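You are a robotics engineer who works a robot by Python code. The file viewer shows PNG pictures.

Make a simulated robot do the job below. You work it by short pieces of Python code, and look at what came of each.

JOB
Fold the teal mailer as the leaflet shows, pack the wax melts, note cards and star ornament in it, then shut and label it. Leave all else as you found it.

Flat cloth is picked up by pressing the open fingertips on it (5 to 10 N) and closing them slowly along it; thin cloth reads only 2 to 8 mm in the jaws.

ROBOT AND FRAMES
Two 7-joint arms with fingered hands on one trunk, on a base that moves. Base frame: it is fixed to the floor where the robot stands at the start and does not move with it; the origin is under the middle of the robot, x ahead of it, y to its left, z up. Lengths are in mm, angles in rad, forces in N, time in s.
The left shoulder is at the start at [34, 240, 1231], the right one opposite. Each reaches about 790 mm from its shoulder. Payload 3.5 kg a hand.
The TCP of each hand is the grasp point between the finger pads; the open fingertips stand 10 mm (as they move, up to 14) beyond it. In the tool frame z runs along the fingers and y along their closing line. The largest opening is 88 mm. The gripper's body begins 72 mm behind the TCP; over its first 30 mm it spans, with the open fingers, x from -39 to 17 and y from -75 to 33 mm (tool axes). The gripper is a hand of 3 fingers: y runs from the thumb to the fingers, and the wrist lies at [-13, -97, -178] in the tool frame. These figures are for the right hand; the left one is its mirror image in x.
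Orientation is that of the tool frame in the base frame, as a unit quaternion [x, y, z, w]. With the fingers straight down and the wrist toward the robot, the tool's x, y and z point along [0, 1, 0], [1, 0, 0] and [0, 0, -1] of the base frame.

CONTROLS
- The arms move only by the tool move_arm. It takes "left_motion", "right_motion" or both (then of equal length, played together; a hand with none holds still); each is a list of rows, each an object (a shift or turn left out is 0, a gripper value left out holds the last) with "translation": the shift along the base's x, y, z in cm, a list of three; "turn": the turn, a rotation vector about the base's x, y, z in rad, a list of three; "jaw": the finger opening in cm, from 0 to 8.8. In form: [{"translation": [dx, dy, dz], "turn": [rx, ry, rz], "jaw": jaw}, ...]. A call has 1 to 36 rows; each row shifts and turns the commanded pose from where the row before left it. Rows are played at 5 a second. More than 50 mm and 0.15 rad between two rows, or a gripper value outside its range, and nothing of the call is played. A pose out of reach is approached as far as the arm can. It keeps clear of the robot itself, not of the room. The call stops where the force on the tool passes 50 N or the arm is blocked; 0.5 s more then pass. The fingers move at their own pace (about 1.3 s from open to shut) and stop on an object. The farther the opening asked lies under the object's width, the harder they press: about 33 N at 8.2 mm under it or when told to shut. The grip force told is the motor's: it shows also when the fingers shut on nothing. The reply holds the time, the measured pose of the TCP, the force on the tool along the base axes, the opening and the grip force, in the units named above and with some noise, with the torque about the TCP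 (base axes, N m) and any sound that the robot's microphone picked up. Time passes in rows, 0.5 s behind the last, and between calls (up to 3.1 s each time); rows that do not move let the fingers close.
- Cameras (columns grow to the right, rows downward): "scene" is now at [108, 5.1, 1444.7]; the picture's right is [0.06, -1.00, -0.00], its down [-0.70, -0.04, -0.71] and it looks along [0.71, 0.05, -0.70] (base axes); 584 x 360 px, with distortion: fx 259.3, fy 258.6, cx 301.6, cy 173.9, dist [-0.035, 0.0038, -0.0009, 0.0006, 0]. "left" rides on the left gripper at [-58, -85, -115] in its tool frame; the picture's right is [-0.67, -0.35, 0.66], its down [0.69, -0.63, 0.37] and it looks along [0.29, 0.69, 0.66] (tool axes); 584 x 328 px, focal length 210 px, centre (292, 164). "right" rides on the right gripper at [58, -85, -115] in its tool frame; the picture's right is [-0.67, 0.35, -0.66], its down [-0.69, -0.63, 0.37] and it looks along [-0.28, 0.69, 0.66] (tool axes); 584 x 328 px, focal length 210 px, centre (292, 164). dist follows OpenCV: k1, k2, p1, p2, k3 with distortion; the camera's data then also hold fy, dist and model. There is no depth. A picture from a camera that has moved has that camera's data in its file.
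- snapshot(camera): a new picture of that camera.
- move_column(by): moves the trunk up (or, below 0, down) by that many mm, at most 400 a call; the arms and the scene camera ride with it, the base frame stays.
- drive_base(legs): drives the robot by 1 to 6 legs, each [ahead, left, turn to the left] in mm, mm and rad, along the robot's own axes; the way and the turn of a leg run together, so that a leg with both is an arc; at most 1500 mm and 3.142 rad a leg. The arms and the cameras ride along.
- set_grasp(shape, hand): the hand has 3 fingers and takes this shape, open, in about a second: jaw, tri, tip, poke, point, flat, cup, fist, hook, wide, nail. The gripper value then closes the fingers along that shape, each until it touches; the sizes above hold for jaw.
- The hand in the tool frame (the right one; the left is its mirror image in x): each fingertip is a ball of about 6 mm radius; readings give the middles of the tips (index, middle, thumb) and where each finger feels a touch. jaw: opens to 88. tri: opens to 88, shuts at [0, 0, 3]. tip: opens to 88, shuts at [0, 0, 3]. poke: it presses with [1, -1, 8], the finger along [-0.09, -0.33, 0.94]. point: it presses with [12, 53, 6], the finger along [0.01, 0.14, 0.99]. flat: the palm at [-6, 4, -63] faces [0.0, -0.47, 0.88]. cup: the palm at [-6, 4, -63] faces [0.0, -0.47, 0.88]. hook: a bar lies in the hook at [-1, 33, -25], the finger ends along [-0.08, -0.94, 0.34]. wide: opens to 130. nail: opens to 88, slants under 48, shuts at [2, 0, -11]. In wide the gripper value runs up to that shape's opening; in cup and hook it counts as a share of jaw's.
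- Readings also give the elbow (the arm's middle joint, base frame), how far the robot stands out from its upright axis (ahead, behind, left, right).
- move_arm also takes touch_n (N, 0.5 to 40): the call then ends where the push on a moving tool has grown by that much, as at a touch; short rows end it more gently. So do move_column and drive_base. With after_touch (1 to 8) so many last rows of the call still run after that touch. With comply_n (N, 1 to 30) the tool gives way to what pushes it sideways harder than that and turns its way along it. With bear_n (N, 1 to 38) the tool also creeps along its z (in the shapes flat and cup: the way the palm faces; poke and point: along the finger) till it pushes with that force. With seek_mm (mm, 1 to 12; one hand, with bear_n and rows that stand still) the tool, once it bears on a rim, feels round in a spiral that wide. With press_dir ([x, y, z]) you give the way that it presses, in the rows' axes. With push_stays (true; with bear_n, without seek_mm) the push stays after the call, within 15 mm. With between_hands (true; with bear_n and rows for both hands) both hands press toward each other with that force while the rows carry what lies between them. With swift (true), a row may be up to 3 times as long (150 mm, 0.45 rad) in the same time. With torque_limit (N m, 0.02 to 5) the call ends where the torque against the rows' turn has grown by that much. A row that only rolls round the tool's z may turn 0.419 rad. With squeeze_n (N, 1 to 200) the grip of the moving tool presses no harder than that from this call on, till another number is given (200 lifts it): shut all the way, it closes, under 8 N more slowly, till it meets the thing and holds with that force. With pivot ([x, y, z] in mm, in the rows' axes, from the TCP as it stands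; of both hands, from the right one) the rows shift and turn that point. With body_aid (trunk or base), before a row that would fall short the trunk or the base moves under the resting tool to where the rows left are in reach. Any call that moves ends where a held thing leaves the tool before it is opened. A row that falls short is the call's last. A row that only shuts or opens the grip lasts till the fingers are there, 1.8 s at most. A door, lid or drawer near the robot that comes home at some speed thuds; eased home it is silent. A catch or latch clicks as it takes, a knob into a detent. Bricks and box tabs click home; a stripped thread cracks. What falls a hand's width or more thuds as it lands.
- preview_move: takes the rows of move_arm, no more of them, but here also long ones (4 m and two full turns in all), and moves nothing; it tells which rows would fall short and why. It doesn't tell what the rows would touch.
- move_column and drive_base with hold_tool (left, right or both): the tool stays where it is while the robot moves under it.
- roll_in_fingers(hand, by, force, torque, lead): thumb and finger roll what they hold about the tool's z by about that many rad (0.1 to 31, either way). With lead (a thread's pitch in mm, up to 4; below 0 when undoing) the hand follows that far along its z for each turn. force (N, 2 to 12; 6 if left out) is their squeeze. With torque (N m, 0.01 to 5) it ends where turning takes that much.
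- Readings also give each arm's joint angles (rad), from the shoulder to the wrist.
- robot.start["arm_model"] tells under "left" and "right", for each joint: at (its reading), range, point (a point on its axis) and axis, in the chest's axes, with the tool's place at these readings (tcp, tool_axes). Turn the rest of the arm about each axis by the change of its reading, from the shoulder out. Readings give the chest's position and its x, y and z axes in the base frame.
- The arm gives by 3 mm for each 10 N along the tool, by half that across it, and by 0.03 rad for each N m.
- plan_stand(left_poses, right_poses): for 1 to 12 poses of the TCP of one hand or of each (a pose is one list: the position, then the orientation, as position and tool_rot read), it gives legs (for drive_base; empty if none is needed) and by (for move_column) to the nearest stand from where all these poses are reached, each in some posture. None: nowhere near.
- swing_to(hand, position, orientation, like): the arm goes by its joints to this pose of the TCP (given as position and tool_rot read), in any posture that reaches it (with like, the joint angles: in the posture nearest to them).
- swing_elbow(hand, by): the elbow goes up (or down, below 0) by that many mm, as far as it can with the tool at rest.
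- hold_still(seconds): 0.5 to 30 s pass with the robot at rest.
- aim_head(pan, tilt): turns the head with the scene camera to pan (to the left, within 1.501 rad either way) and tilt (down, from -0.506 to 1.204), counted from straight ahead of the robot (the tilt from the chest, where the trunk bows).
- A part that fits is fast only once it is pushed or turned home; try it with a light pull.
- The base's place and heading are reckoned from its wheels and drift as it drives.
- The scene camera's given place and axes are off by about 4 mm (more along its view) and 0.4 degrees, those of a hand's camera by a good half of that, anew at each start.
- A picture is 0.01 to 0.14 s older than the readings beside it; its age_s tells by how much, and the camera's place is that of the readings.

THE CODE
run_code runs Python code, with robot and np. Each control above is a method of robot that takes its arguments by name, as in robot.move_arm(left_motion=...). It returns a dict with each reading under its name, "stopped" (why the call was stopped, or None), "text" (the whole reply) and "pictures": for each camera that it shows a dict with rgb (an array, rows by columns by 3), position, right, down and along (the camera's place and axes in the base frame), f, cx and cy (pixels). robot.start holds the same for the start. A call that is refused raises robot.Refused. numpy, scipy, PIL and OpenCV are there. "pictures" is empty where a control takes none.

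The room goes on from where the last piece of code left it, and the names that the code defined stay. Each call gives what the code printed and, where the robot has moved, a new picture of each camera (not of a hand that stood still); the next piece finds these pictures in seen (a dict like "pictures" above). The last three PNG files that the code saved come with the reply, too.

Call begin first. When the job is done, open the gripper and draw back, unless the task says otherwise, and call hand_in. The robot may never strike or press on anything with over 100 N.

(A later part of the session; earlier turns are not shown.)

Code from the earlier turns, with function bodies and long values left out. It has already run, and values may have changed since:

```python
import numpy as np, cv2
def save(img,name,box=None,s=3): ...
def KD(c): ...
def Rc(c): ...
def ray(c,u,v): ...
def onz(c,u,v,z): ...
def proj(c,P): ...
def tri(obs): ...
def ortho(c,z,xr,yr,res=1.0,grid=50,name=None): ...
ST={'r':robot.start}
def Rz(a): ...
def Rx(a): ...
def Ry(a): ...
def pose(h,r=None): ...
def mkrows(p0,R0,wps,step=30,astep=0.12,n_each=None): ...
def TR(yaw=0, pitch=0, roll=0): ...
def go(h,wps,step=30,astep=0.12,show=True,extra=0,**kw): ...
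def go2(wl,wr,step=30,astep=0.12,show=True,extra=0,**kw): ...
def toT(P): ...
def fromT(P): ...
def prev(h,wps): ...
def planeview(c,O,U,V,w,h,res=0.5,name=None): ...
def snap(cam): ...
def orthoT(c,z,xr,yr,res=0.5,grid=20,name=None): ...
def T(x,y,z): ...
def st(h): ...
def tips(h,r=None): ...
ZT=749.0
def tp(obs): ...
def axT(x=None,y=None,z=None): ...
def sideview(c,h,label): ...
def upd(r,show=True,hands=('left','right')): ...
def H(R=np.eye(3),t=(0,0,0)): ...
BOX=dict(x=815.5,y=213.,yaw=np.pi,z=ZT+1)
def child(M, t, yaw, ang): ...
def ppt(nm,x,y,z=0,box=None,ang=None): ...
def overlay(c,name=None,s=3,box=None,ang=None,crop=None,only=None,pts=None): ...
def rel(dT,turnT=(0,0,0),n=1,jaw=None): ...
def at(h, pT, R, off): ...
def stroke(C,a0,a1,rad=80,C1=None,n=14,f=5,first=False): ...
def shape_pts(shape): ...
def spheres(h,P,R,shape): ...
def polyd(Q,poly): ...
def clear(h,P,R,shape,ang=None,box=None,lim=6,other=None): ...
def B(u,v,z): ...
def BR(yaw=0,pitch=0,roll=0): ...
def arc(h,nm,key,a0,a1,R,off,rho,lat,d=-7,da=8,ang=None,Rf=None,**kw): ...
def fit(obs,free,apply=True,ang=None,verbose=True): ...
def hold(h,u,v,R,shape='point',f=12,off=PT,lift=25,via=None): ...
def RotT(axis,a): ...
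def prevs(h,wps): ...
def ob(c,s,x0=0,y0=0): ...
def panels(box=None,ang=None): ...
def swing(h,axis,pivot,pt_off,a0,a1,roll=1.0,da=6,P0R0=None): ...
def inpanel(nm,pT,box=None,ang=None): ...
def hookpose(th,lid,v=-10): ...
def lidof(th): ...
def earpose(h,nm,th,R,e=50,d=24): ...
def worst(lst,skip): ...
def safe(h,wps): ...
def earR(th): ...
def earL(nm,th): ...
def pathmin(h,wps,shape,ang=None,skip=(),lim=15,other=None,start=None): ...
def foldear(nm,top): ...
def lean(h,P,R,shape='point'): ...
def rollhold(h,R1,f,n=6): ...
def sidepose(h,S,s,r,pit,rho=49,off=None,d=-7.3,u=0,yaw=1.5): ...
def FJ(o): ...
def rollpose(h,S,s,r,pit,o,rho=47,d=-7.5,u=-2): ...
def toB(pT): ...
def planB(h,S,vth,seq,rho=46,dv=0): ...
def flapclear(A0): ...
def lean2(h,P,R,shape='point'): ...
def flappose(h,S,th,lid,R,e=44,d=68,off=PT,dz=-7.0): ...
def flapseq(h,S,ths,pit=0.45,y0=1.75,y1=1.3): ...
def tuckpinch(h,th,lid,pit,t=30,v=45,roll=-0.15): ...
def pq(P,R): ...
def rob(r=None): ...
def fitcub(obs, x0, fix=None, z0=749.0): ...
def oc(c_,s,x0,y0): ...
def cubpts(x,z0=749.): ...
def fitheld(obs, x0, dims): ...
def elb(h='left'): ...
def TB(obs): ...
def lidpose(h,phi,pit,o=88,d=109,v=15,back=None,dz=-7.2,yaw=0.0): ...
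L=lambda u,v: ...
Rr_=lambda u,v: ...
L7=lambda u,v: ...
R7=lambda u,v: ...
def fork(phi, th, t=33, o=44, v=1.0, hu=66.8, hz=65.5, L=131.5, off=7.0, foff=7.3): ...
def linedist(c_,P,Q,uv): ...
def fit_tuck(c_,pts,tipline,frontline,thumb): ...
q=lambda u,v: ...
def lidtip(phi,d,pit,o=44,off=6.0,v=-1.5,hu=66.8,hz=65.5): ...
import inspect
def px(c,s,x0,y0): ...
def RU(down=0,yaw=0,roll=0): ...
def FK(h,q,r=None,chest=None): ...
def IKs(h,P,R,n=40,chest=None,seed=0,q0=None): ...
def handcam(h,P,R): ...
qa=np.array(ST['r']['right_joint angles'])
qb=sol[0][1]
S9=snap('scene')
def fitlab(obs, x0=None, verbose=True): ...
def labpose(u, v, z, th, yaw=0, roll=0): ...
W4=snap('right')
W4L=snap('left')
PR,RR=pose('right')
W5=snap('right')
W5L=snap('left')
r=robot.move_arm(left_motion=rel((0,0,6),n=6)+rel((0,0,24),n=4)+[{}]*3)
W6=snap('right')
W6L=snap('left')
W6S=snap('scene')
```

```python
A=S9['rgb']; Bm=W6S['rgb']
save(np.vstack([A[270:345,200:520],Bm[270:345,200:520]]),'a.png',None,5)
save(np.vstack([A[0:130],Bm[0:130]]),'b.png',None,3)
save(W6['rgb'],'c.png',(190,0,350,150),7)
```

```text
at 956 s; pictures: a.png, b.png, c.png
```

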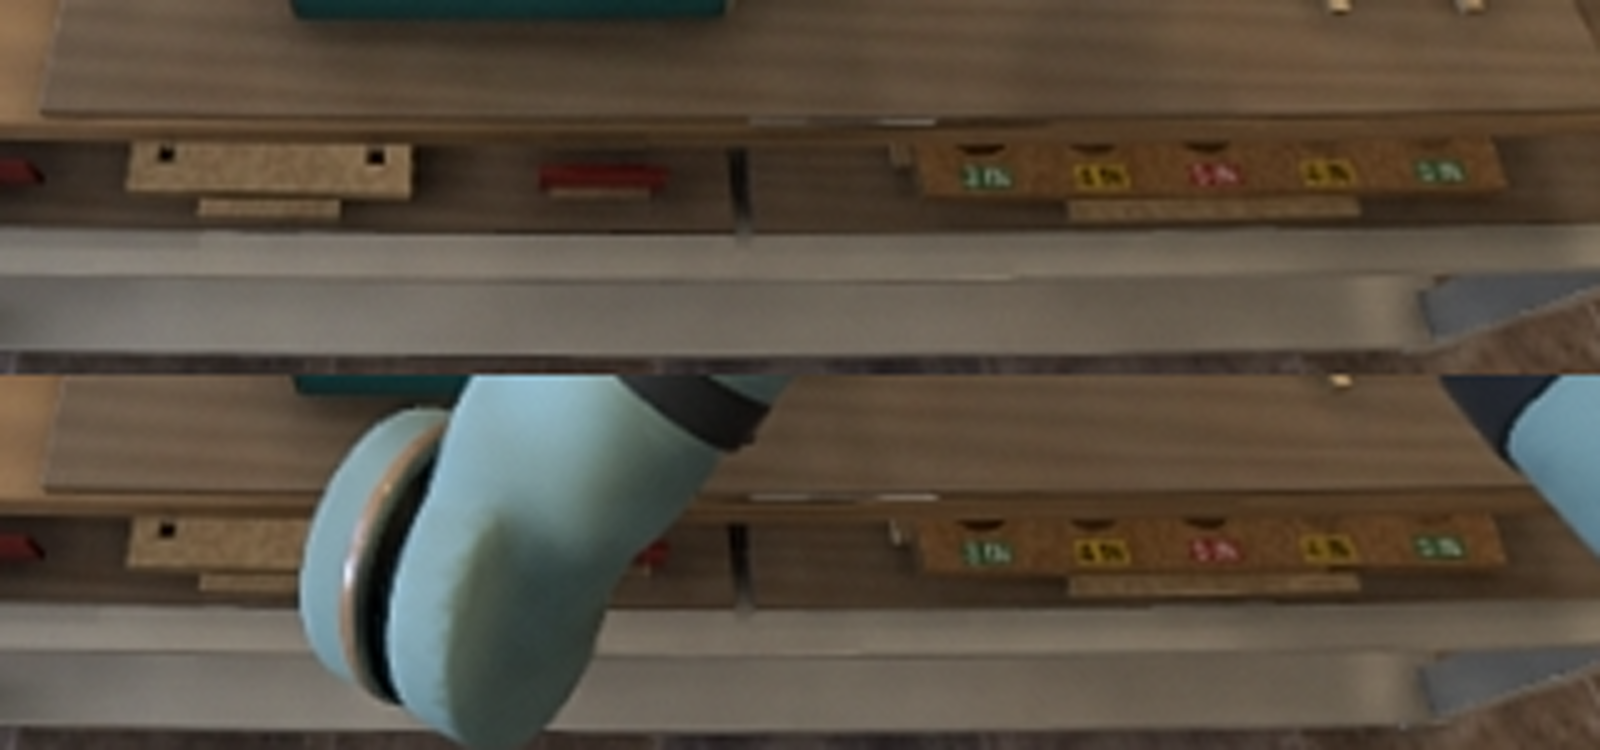

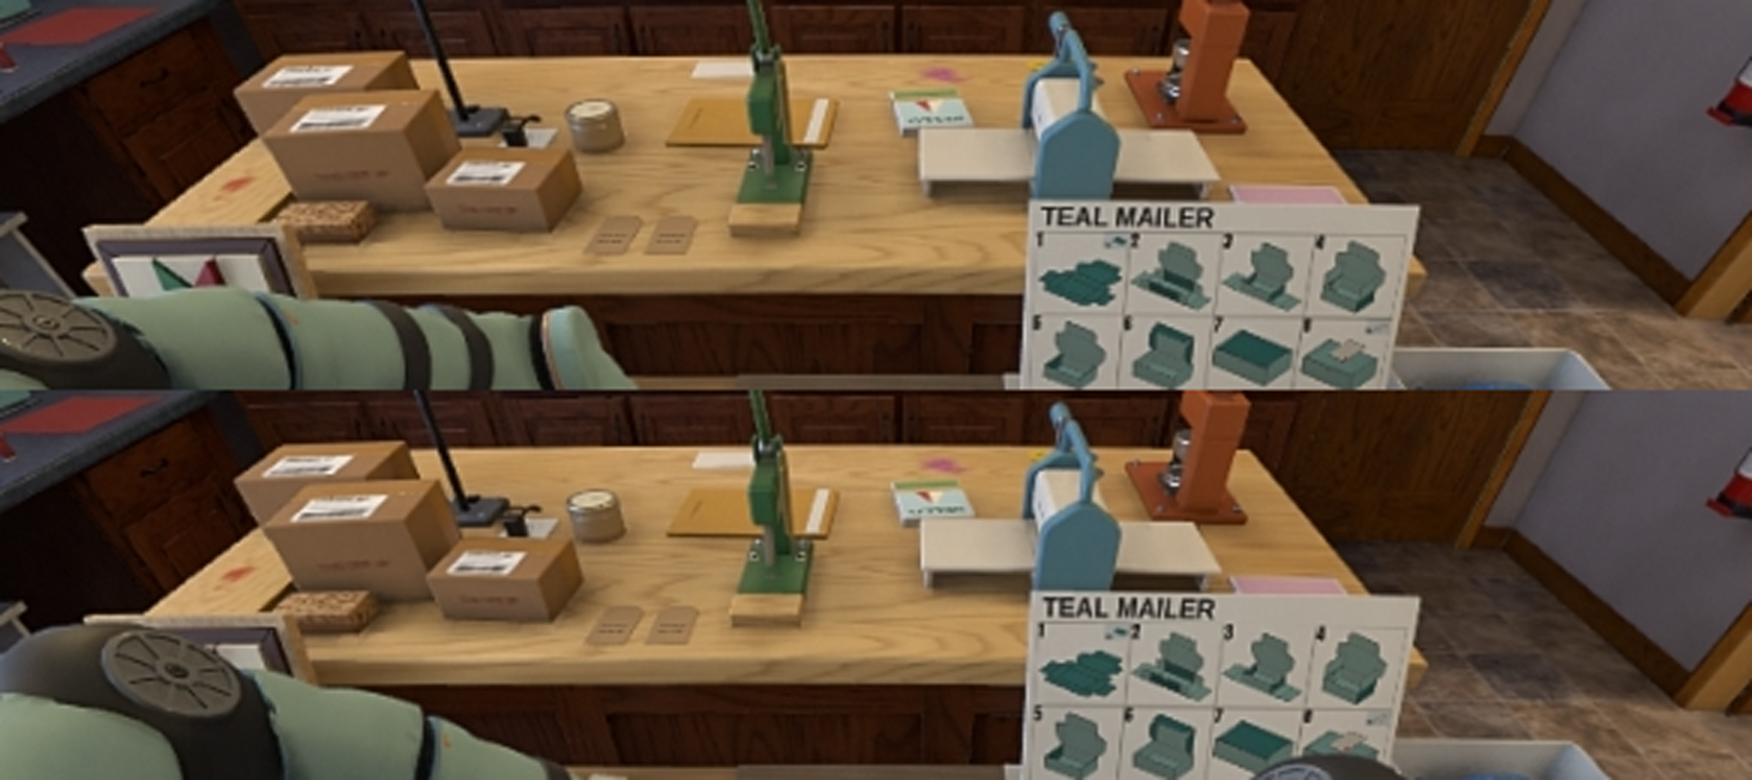

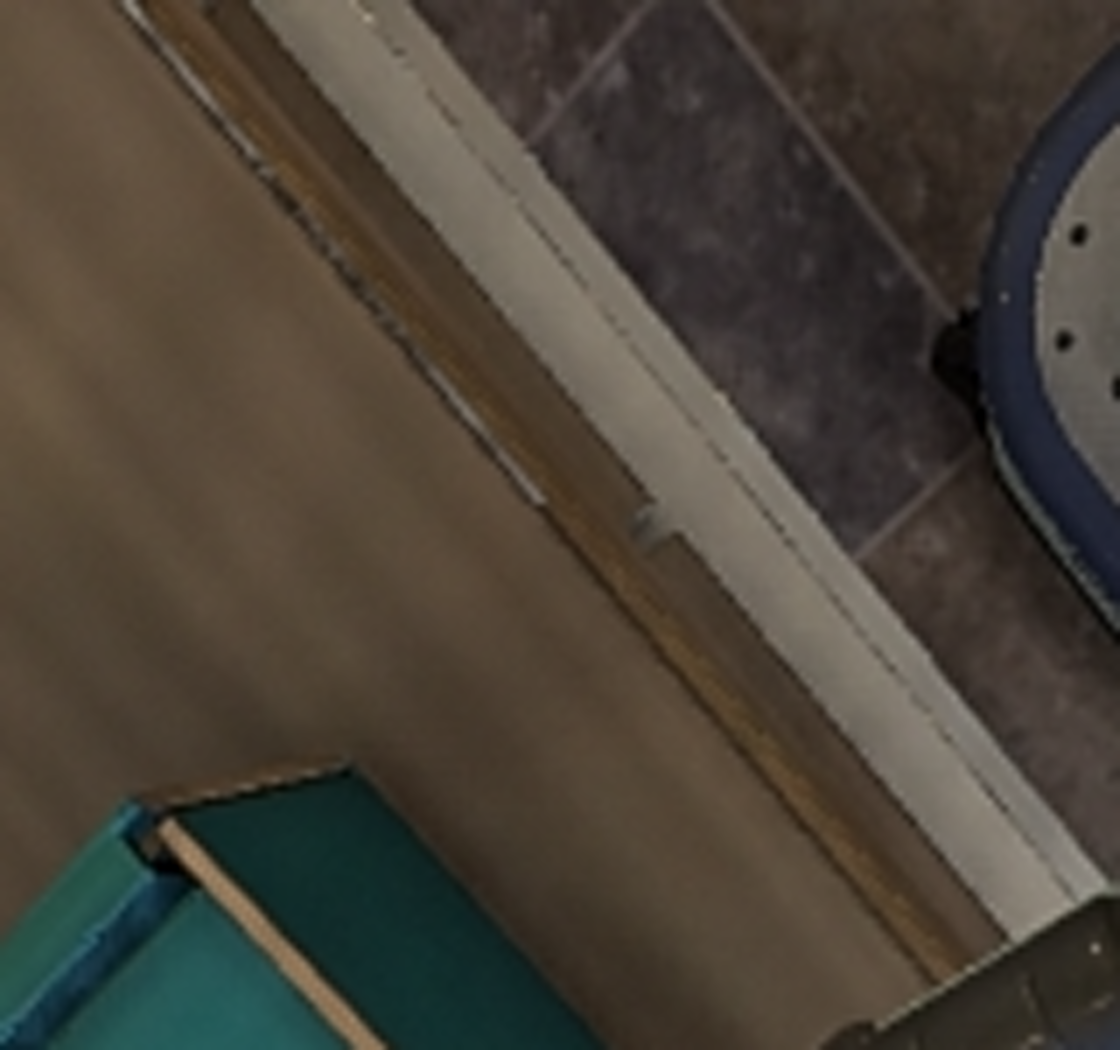

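```python
PR,RR=pose('right')
w=[(PR+fromT((0,0,40)),RR),(T(620,100,910),RR),(T(680,-50,915),RU(0.3,0,-0.05))]
safe('right',w); go('right',w,step=25,extra=2)
X1=snap('scene'); X1R=snap('right')
robot.aim_head(pan=0,tilt=1.2); X2=snap('scene')
save(X1['rgb'],'a.png',None,3); save(X2['rgb'],'b.png',None,3); save(X1R['rgb'],'c.png',None,2)
```

```text
> stops so far: 1
t=960.0
 right: T=[678.4 -48.4 914.4] F=[ 0.4 -0.2 -0.2] gap=7.6 gf=0.0 elbow=[ 441. -221. 1251.]
  > left_mean force: [0.07, -0.27, 0.22]
  > right_mean force: [-0.01, 0.3, -0.11]
  > stops so far: 1
at 961 s; pictures: scene, right, a.png, b.png, c.png
```

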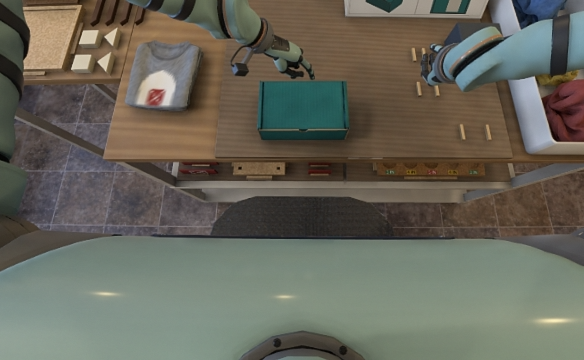

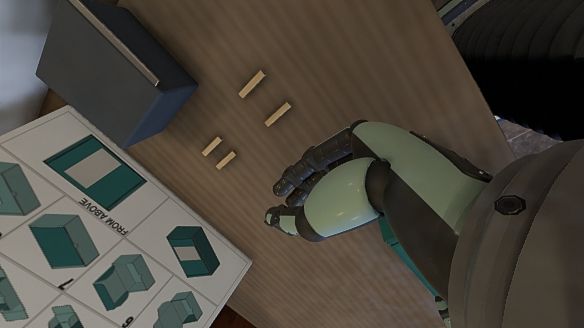

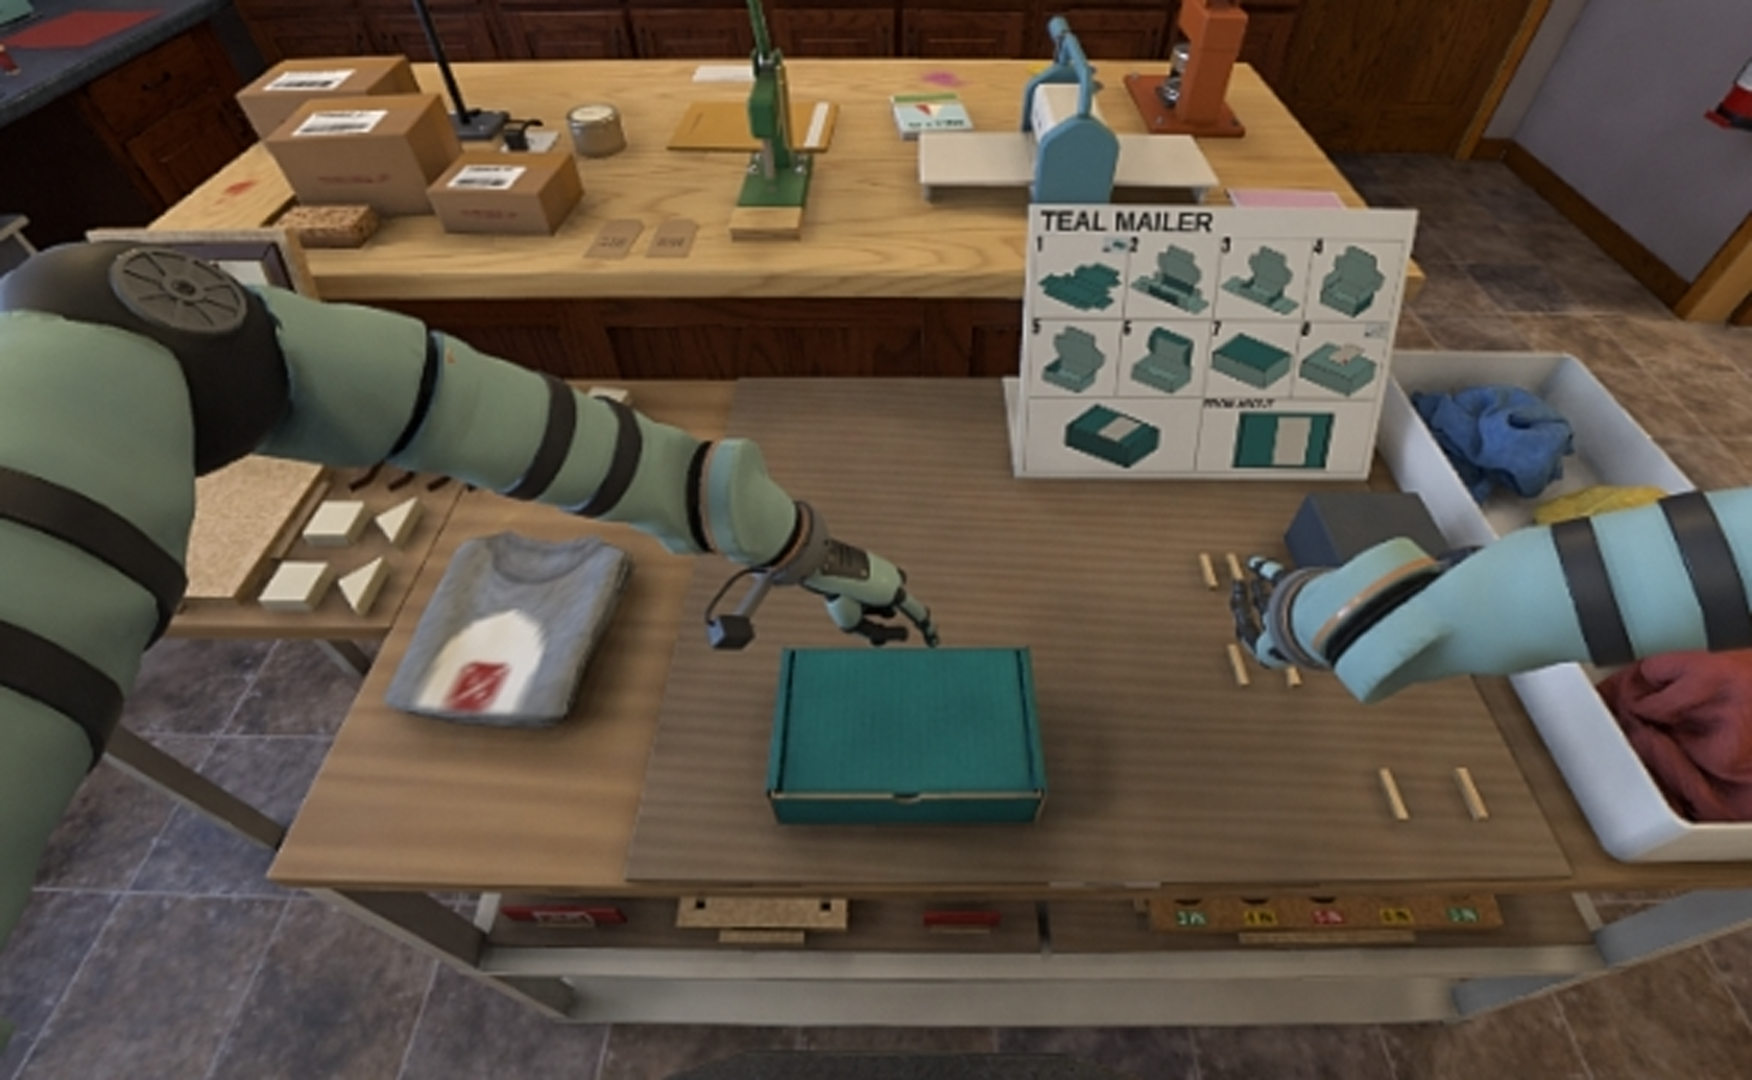

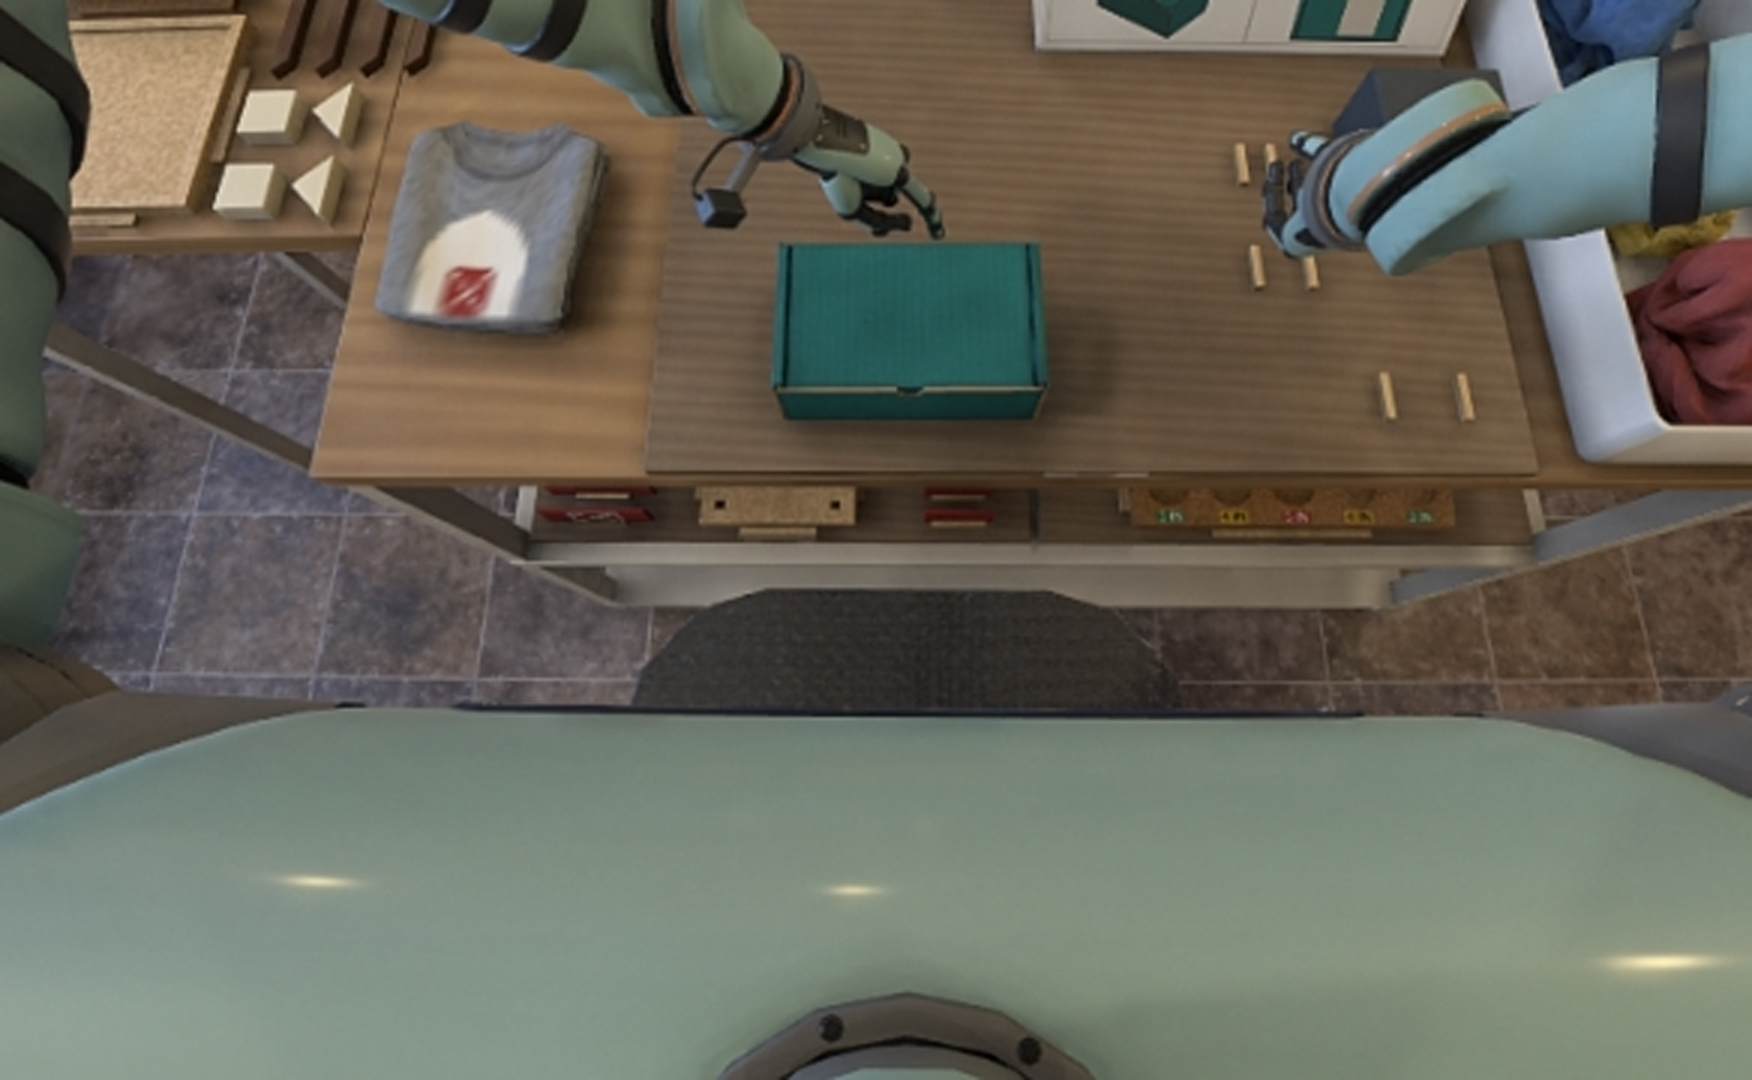

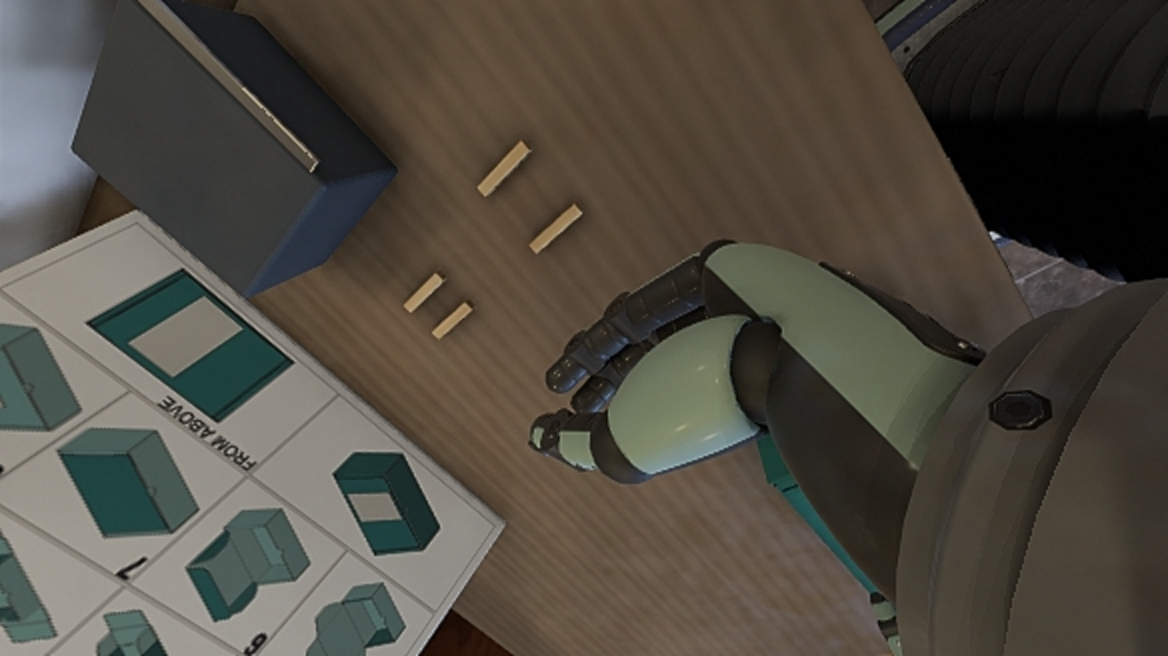

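```python
robot.aim_head(pan=0,tilt=0.75)
for k,(M,poly) in panels().items():
    if k in('front','lid','tuck','fL','fR'): print(k,np.round(poly,1).tolist())
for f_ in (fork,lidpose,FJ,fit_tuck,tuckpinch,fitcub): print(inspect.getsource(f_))
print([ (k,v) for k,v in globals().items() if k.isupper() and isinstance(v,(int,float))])
l_=px(W5L,5,230,0); r_=px(W5,4,100,70)
print('notch corners (outer top)',[toB(toT(onz(*l_(*p),ZT+66.7))).round(1) for p in [(1003,230),(1128,309),(982,250),(1106,331)]])
print('lid front right corner', [toB(toT(onz(*l_(668,85),ZT+z))).round(1) for z in (58,60,62)])
print('lid front edge', [toB(toT(onz(*l_(1104,357),ZT+z))).round(1) for z in (58,60,62)])
```

```text
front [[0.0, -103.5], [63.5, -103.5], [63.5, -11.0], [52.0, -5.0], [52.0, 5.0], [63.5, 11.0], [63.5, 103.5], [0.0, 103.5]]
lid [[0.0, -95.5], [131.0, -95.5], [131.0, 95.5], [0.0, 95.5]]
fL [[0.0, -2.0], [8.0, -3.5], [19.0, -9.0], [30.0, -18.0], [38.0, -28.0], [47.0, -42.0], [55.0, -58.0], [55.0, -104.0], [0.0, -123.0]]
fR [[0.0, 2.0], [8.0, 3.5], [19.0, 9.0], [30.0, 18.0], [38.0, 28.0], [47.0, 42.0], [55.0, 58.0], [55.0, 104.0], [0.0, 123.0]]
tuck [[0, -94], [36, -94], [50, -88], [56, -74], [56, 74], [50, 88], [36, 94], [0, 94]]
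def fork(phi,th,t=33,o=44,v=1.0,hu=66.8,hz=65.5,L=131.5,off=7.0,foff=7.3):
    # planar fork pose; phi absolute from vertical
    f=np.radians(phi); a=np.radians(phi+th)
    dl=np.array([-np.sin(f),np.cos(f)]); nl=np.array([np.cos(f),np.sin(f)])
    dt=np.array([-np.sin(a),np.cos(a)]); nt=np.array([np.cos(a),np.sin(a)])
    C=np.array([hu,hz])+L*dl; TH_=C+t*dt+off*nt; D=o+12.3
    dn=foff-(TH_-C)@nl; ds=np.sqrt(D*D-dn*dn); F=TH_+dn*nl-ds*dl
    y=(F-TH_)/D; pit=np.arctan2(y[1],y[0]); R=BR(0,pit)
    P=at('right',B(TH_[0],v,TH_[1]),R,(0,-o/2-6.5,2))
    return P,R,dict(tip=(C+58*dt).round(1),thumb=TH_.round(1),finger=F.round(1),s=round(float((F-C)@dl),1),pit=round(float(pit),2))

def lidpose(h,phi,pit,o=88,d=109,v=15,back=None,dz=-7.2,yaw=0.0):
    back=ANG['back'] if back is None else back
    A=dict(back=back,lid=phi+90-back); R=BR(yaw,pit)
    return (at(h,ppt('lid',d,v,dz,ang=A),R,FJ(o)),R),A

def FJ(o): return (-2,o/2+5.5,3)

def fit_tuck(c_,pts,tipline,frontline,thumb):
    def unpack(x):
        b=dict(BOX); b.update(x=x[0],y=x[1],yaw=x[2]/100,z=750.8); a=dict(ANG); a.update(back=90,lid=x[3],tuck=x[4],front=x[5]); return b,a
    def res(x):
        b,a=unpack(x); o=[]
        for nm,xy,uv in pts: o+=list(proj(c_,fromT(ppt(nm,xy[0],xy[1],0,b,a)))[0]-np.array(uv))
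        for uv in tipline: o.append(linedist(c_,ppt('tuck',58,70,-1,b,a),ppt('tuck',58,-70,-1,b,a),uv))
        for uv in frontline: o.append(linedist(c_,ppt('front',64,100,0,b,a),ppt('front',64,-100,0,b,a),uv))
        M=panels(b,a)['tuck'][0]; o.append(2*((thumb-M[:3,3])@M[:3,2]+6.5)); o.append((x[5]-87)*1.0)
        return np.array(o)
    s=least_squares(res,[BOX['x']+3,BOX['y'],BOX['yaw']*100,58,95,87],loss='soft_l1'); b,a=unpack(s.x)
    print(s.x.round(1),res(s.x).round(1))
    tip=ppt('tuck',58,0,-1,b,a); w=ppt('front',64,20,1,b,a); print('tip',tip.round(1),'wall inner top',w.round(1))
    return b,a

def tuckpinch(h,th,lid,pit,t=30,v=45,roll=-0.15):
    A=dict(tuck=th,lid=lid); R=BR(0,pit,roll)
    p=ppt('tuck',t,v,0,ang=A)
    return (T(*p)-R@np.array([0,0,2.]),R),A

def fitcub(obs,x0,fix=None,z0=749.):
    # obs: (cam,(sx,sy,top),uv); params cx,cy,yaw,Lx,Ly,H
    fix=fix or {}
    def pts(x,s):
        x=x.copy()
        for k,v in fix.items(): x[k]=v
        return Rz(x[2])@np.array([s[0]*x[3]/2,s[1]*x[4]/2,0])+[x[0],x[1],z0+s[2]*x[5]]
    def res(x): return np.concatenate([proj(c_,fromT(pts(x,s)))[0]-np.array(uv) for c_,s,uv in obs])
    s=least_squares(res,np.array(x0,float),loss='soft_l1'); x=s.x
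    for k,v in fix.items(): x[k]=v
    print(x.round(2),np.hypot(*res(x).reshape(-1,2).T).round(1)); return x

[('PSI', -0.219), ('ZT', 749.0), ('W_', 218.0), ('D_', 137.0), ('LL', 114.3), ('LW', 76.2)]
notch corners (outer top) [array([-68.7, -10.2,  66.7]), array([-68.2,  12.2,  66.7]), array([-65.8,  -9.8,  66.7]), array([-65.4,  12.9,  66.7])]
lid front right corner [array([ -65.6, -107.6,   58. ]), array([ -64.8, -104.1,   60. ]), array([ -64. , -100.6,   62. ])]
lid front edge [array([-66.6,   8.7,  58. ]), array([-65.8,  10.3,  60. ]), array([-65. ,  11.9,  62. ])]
at 963 s; pictures: scene
```

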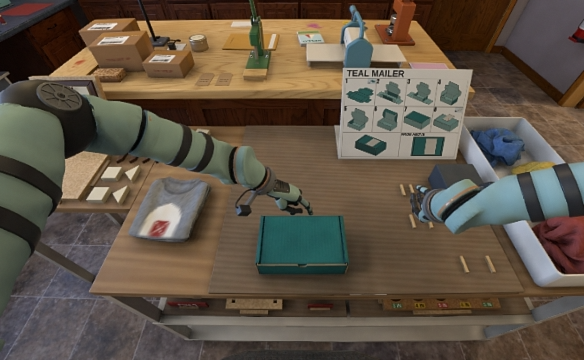

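```python
w=[(T(720,-200,945),RU(0.15))]
safe('right',w); go('right',w,show=False)
w=[FK('right',qa+(qb-qa)*t)[:2] for t in np.linspace(1,0,9)[1:]]
safe('right',w); go('right',[(p,R,88) for p,R in w],astep=0.14)
print(ST['r']['right_joint angles'])
PL,RL=pose('left')
go('left',[(PL+fromT((40,-20,45)),RL)],show=False)
upd(robot.set_grasp(shape='jaw',hand='left'),True,('left',))
RLb=BR(-1.52,0,-0.2)
wl=[(T(*B(100,0,130)),RLb),(T(*B(92,0,52)),RLb)]
print(pathmin('left',wl,('jaw',88),lim=20)); safe('left',wl)
go('left',wl,step=20,extra=2)
print([toB(t).round(1) for t in tips('left')])
```

```text
> stops so far: 1
  > stops so far: 1
  > stops so far: 1
t=969.5
 right: T=[ 719.  -177.4  954.4] F=[ 0.6 -0.3  0.7] gap=80.2 gf=0.0 elbow=[ 298. -307. 1168.]
  > stops so far: 1
[0.443, 1.487, -0.75, 1.901, 0.024, -0.576, 1.833]
  > stops so far: 1
  > stops so far: 1
t=972.1
 left: T=[702.8 242.4 892. ] F=[0.8 0.6 0.8] gap=81.1 gf=0.0 elbow=[ 532.  502. 1249.]
  > stops so far: 1
{'back': ('idx3', 15.2, 1), 'lid': ('th3', 16.7, 1)}
  > stops so far: 1
t=974.0
 left: T=[699.1 227.9 801.2] F=[ 0.1 -0.2 -0.8] gap=86.6 gf=0.0 elbow=[ 527.  443. 1130.]
  > left_mean force: [0.06, -0.21, -0.18]
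  > right_mean force: [0.31, -0.14, 0.13]
  > stops so far: 1
[array([ 87.4, -48.8,  51.4]), array([101.4, -49.2,  47.2]), array([87.6, 51. , 51.2])]
at 974 s; pictures: scene, right, left
```

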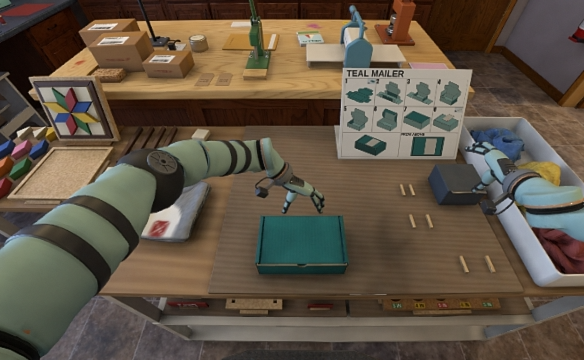

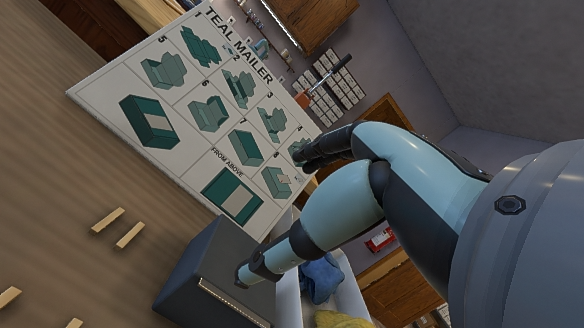

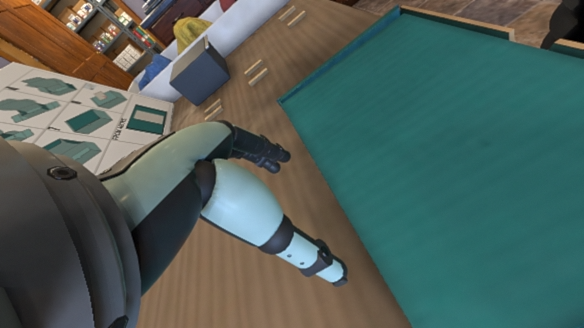

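```python
upd(robot.move_arm(left_motion=rel((-11.5,0,0),n=4)+[{}]*2),True,('left',))
print([toB(t).round(1) for t in tips('left')], ST['r']['right_fingertips'])
RT=BR(0,0.18); TH=(0,-50,1.4)
w=[(T(640,130,940),TR(0,0.4)),(at('right',B(-82,1,120),RT,TH),RT),(at('right',B(-82,1,63),RT,TH),RT)]
print(pathmin('right',w,('jaw',88),lim=15,other=('left',*pose('left'),('jaw',88)))); safe('right',w)
go('right',w[:2],step=25,show=False); elb('right') if False else None
print('elbow',toT(ST['r']['right_elbow']).round())
go('right',w[2:],step=10,extra=2,touch_n=6)
print([toB(t).round(1) for t in tips('right')])
Y1=snap('right'); Y1L=snap('left')
save(Y1['rgb'],'a.png',(150,180,330,328),7); save(Y1L['rgb'],'b.png',(380,0,584,120),6)
```

```text
t=977.3
 left: T=[690.  227.3 802.6] F=[-0.  -0.4 -0.1] gap=86.6 gf=0.1 elbow=[ 530.  456. 1140.]
  > left_mean force: [0.3, 0.3, 0.39]
  > right_mean force: [0.13, -0.27, 0.48]
  > stops so far: 1
[array([ 78.3, -49.3,  52.7]), array([ 92.3, -49.7,  48.6]), array([78.5, 50.6, 52.6])] [[5.2, 50.2, 2.6], [-9.0, 50.4, 3.7], [-0.9, -49.7, 1.3]]
{'front': ('th3', 7.6, 2), 'lid': ('mid3', 8.6, 2), 'tuck': ('th3', 11.3, 2)}
  > stops so far: 1
  > stops so far: 1
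elbow [399. -53. 948.]
  > stops so far: 1
t=986.0
 right: T=[575.2 228.2 820.6] F=[ 0.  -0.6  0.1] gap=80.2 gf=0.0 elbow=[397. -68. 947.]
  > left_mean force: [0.63, 0.04, -0.22]
  > right_mean force: [-0.31, 0.08, 0.07]
  > stops so far: 1
[array([16.7,  7.7, 77.7]), array([17.2, -6.5, 76.7]), array([-81.9,   1. ,  61.7])]
at 986 s; pictures: scene, right, left, a.png, b.png
```

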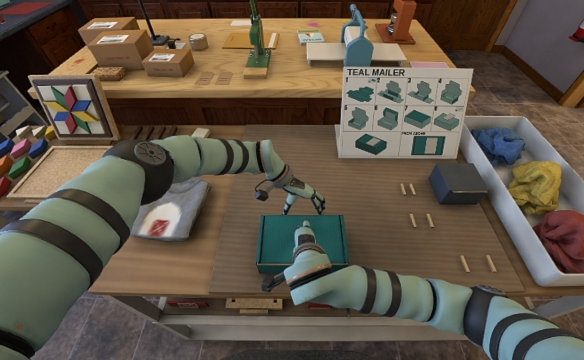

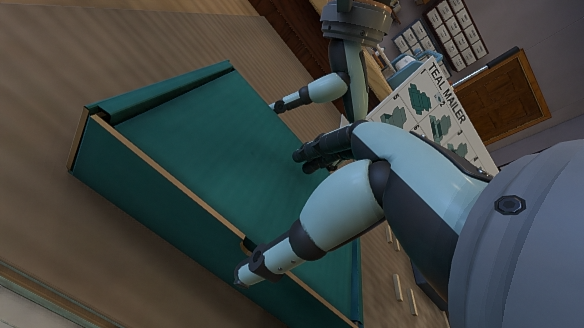

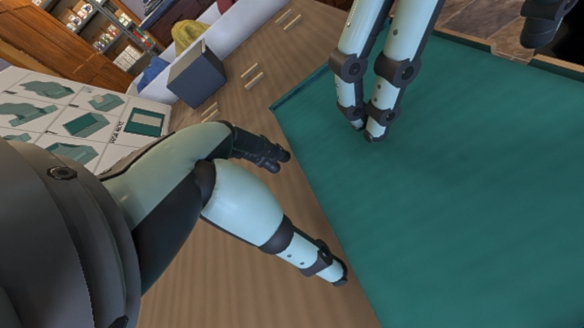

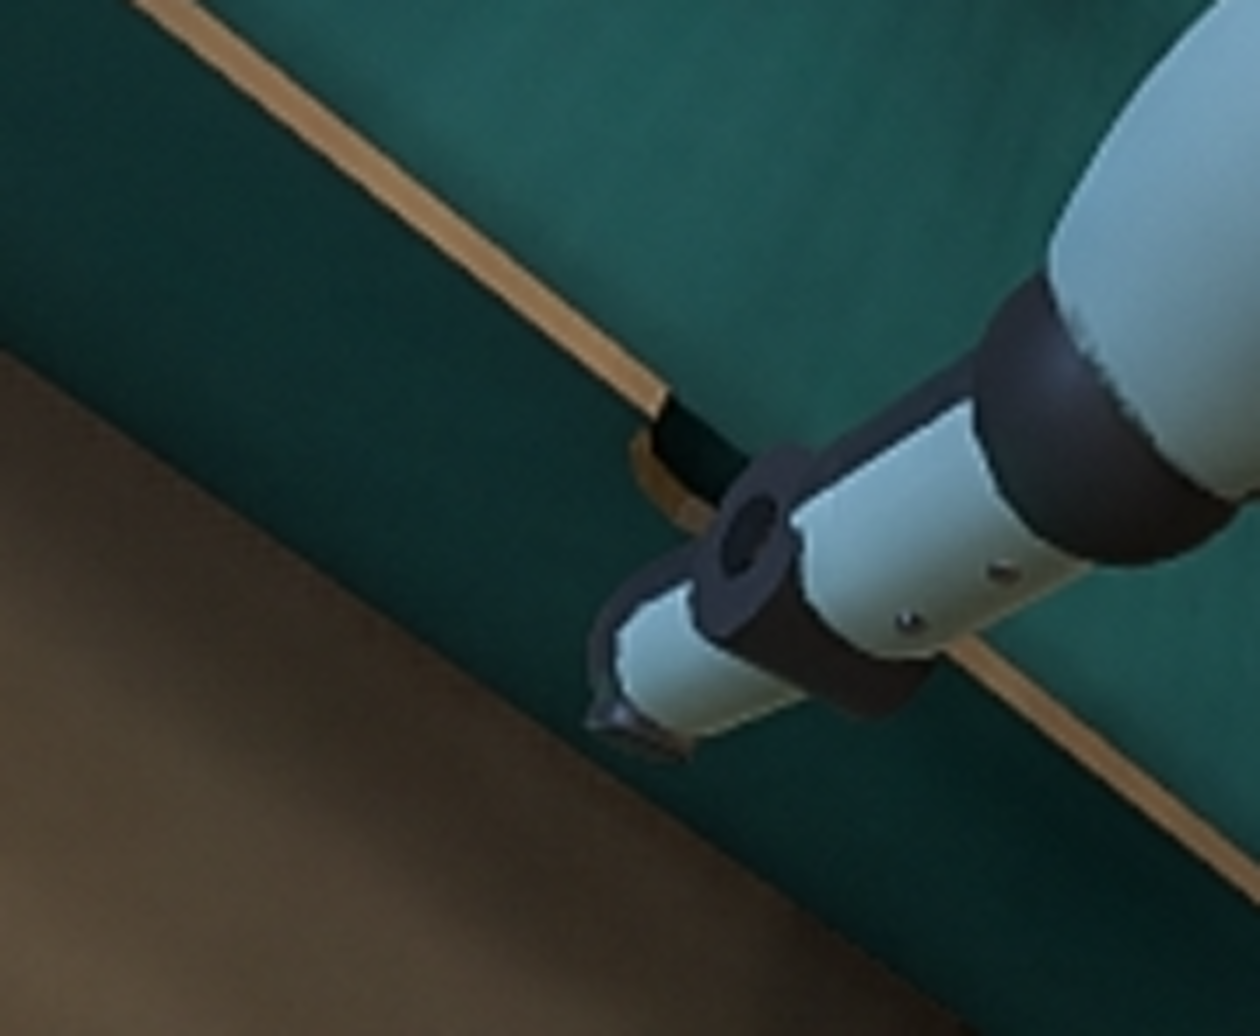

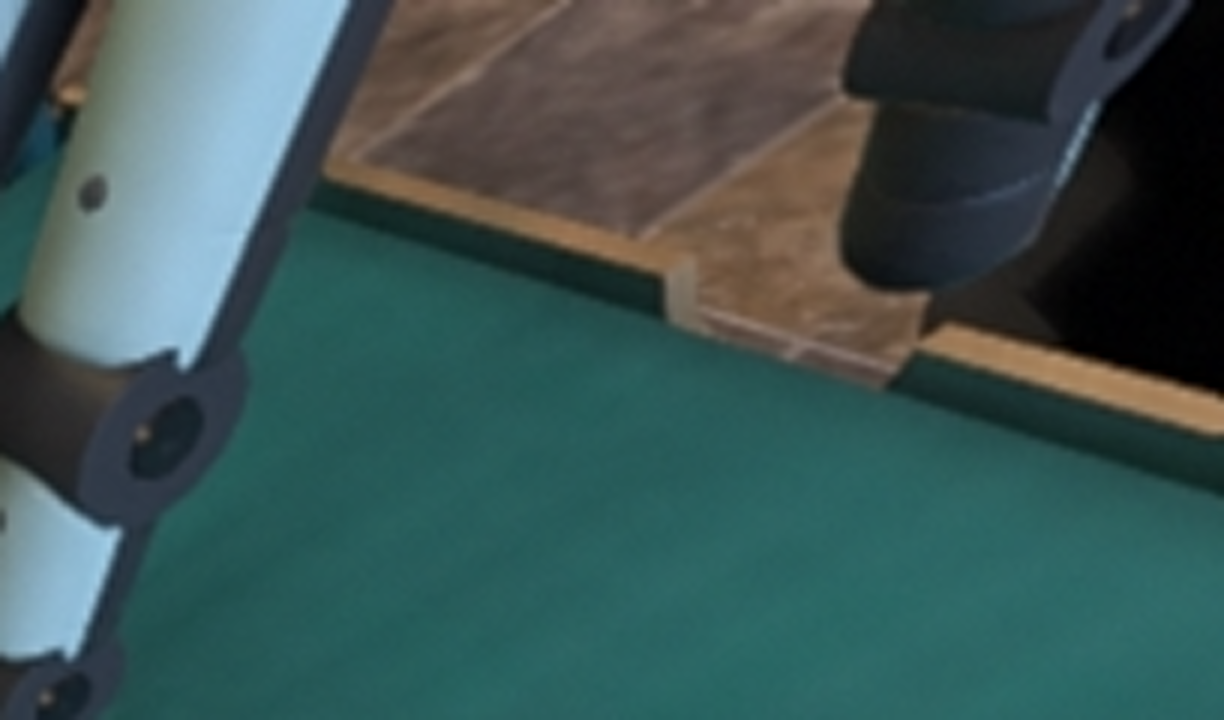

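```python
r_=px(Y1,7,150,180); l_=px(Y1L,6,380,0)
print('notch L outer',TB([r_(655,418),l_(947,322)]),'inner',TB([r_(668,388),l_(917,345)]))
print('thumb',TB([r_(648,672),l_(915,225)]))
print('notch R outer',toB(toT(onz(*l_(692,255),ZT+66.7))).round(1))
def lineplane(o1,o2,o3):
    # point on ray o3 that lies in the plane of rays o1,o2
    a0,d1=ray(*o1); _,d2=ray(*o2); n=np.cross(d1,d2); b0,d3=ray(*o3); return toB(toT(b0+d3*((a0-b0)@n)/(d3@n))).round(1)
print('lid edge',lineplane(l_(310,208),l_(1220,492),r_(710,425)))
for p in [(632,452),(645,490),(680,522)]:
    o,d=ray(*r_(*p)); ob_=toB(toT(o)); db=Rz(-BOX['yaw'])@toT(d); print('notch rim',(ob_+db*(-68.7-ob_[0])/db[0]).round(1))
```

```text
notch L outer (array([-69.6,  13.1,  66.5]), array([1.6, 1.6])) inner (array([-66.8,  13.3,  66.6]), array([1.6, 1.6]))
thumb (array([-83.1,   0.4,  61.1]), array([2.8, 2.8]))
notch R outer [-69.8 -10.6  66.7]
lid edge [-65.6   8.6  63.5]
notch rim [-68.7  11.7  58. ]
notch rim [-68.7   7.5  54.6]
notch rim [-68.7   2.8  54. ]
at 986 s; pictures: none, as the robot has not moved
```

```python
upd(robot.move_arm(left_motion=rel((-3,0,0),n=2)+[{}]*2,right_motion=rel((7,0.3,0),n=2)+[{}]*2),False)
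print([toB(t).round(1) for t in tips('left')],toB(tips('right')[2]).round(1))
r=robot.move_arm(right_motion=[{}]*14,bear_n=3,press_dir=list(fromT((1,0,0)))); upd(r)
print(toB(tips('right')[2]).round(1))
Y2=snap('right'); Y2L=snap('left')
save(Y2['rgb'],'a.png',(150,180,330,328),7); save(Y2L['rgb'],'b.png',(380,0,584,120),6)
```

```text
> stops so far: 1
[array([ 74. , -49.7,  52.4]), array([ 88. , -50.1,  48.3]), array([74.2, 50.2, 52.1])] [-74.2   1.1  62.8]
t=992.8
 left: T=[685.8 226.9 802.4] F=[ 1.9 -0.2 -0.6] gap=86.6 gf=0.1 elbow=[ 533.  461. 1142.]
 right: T=[590.4 228.4 821.7] F=[-2.1  0.2  2. ] gap=78.7 gf=0.1 elbow=[409. -67. 958.]
  > left_mean force: [0.17, -0.08, 0.04]
  > left_touch: [[-9.5, 49.4, 3.2], -, [-4.8, -51.0, 2.9]]
  > right_mean force: [-0.36, 0.11, -0.01]
  > right_touch: [-, -, [0.3, -46.0, 3.8]]
  > stops so far: 1
[-66.7   1.   62.8]
at 993 s; pictures: scene, right, left, a.png, b.png
```

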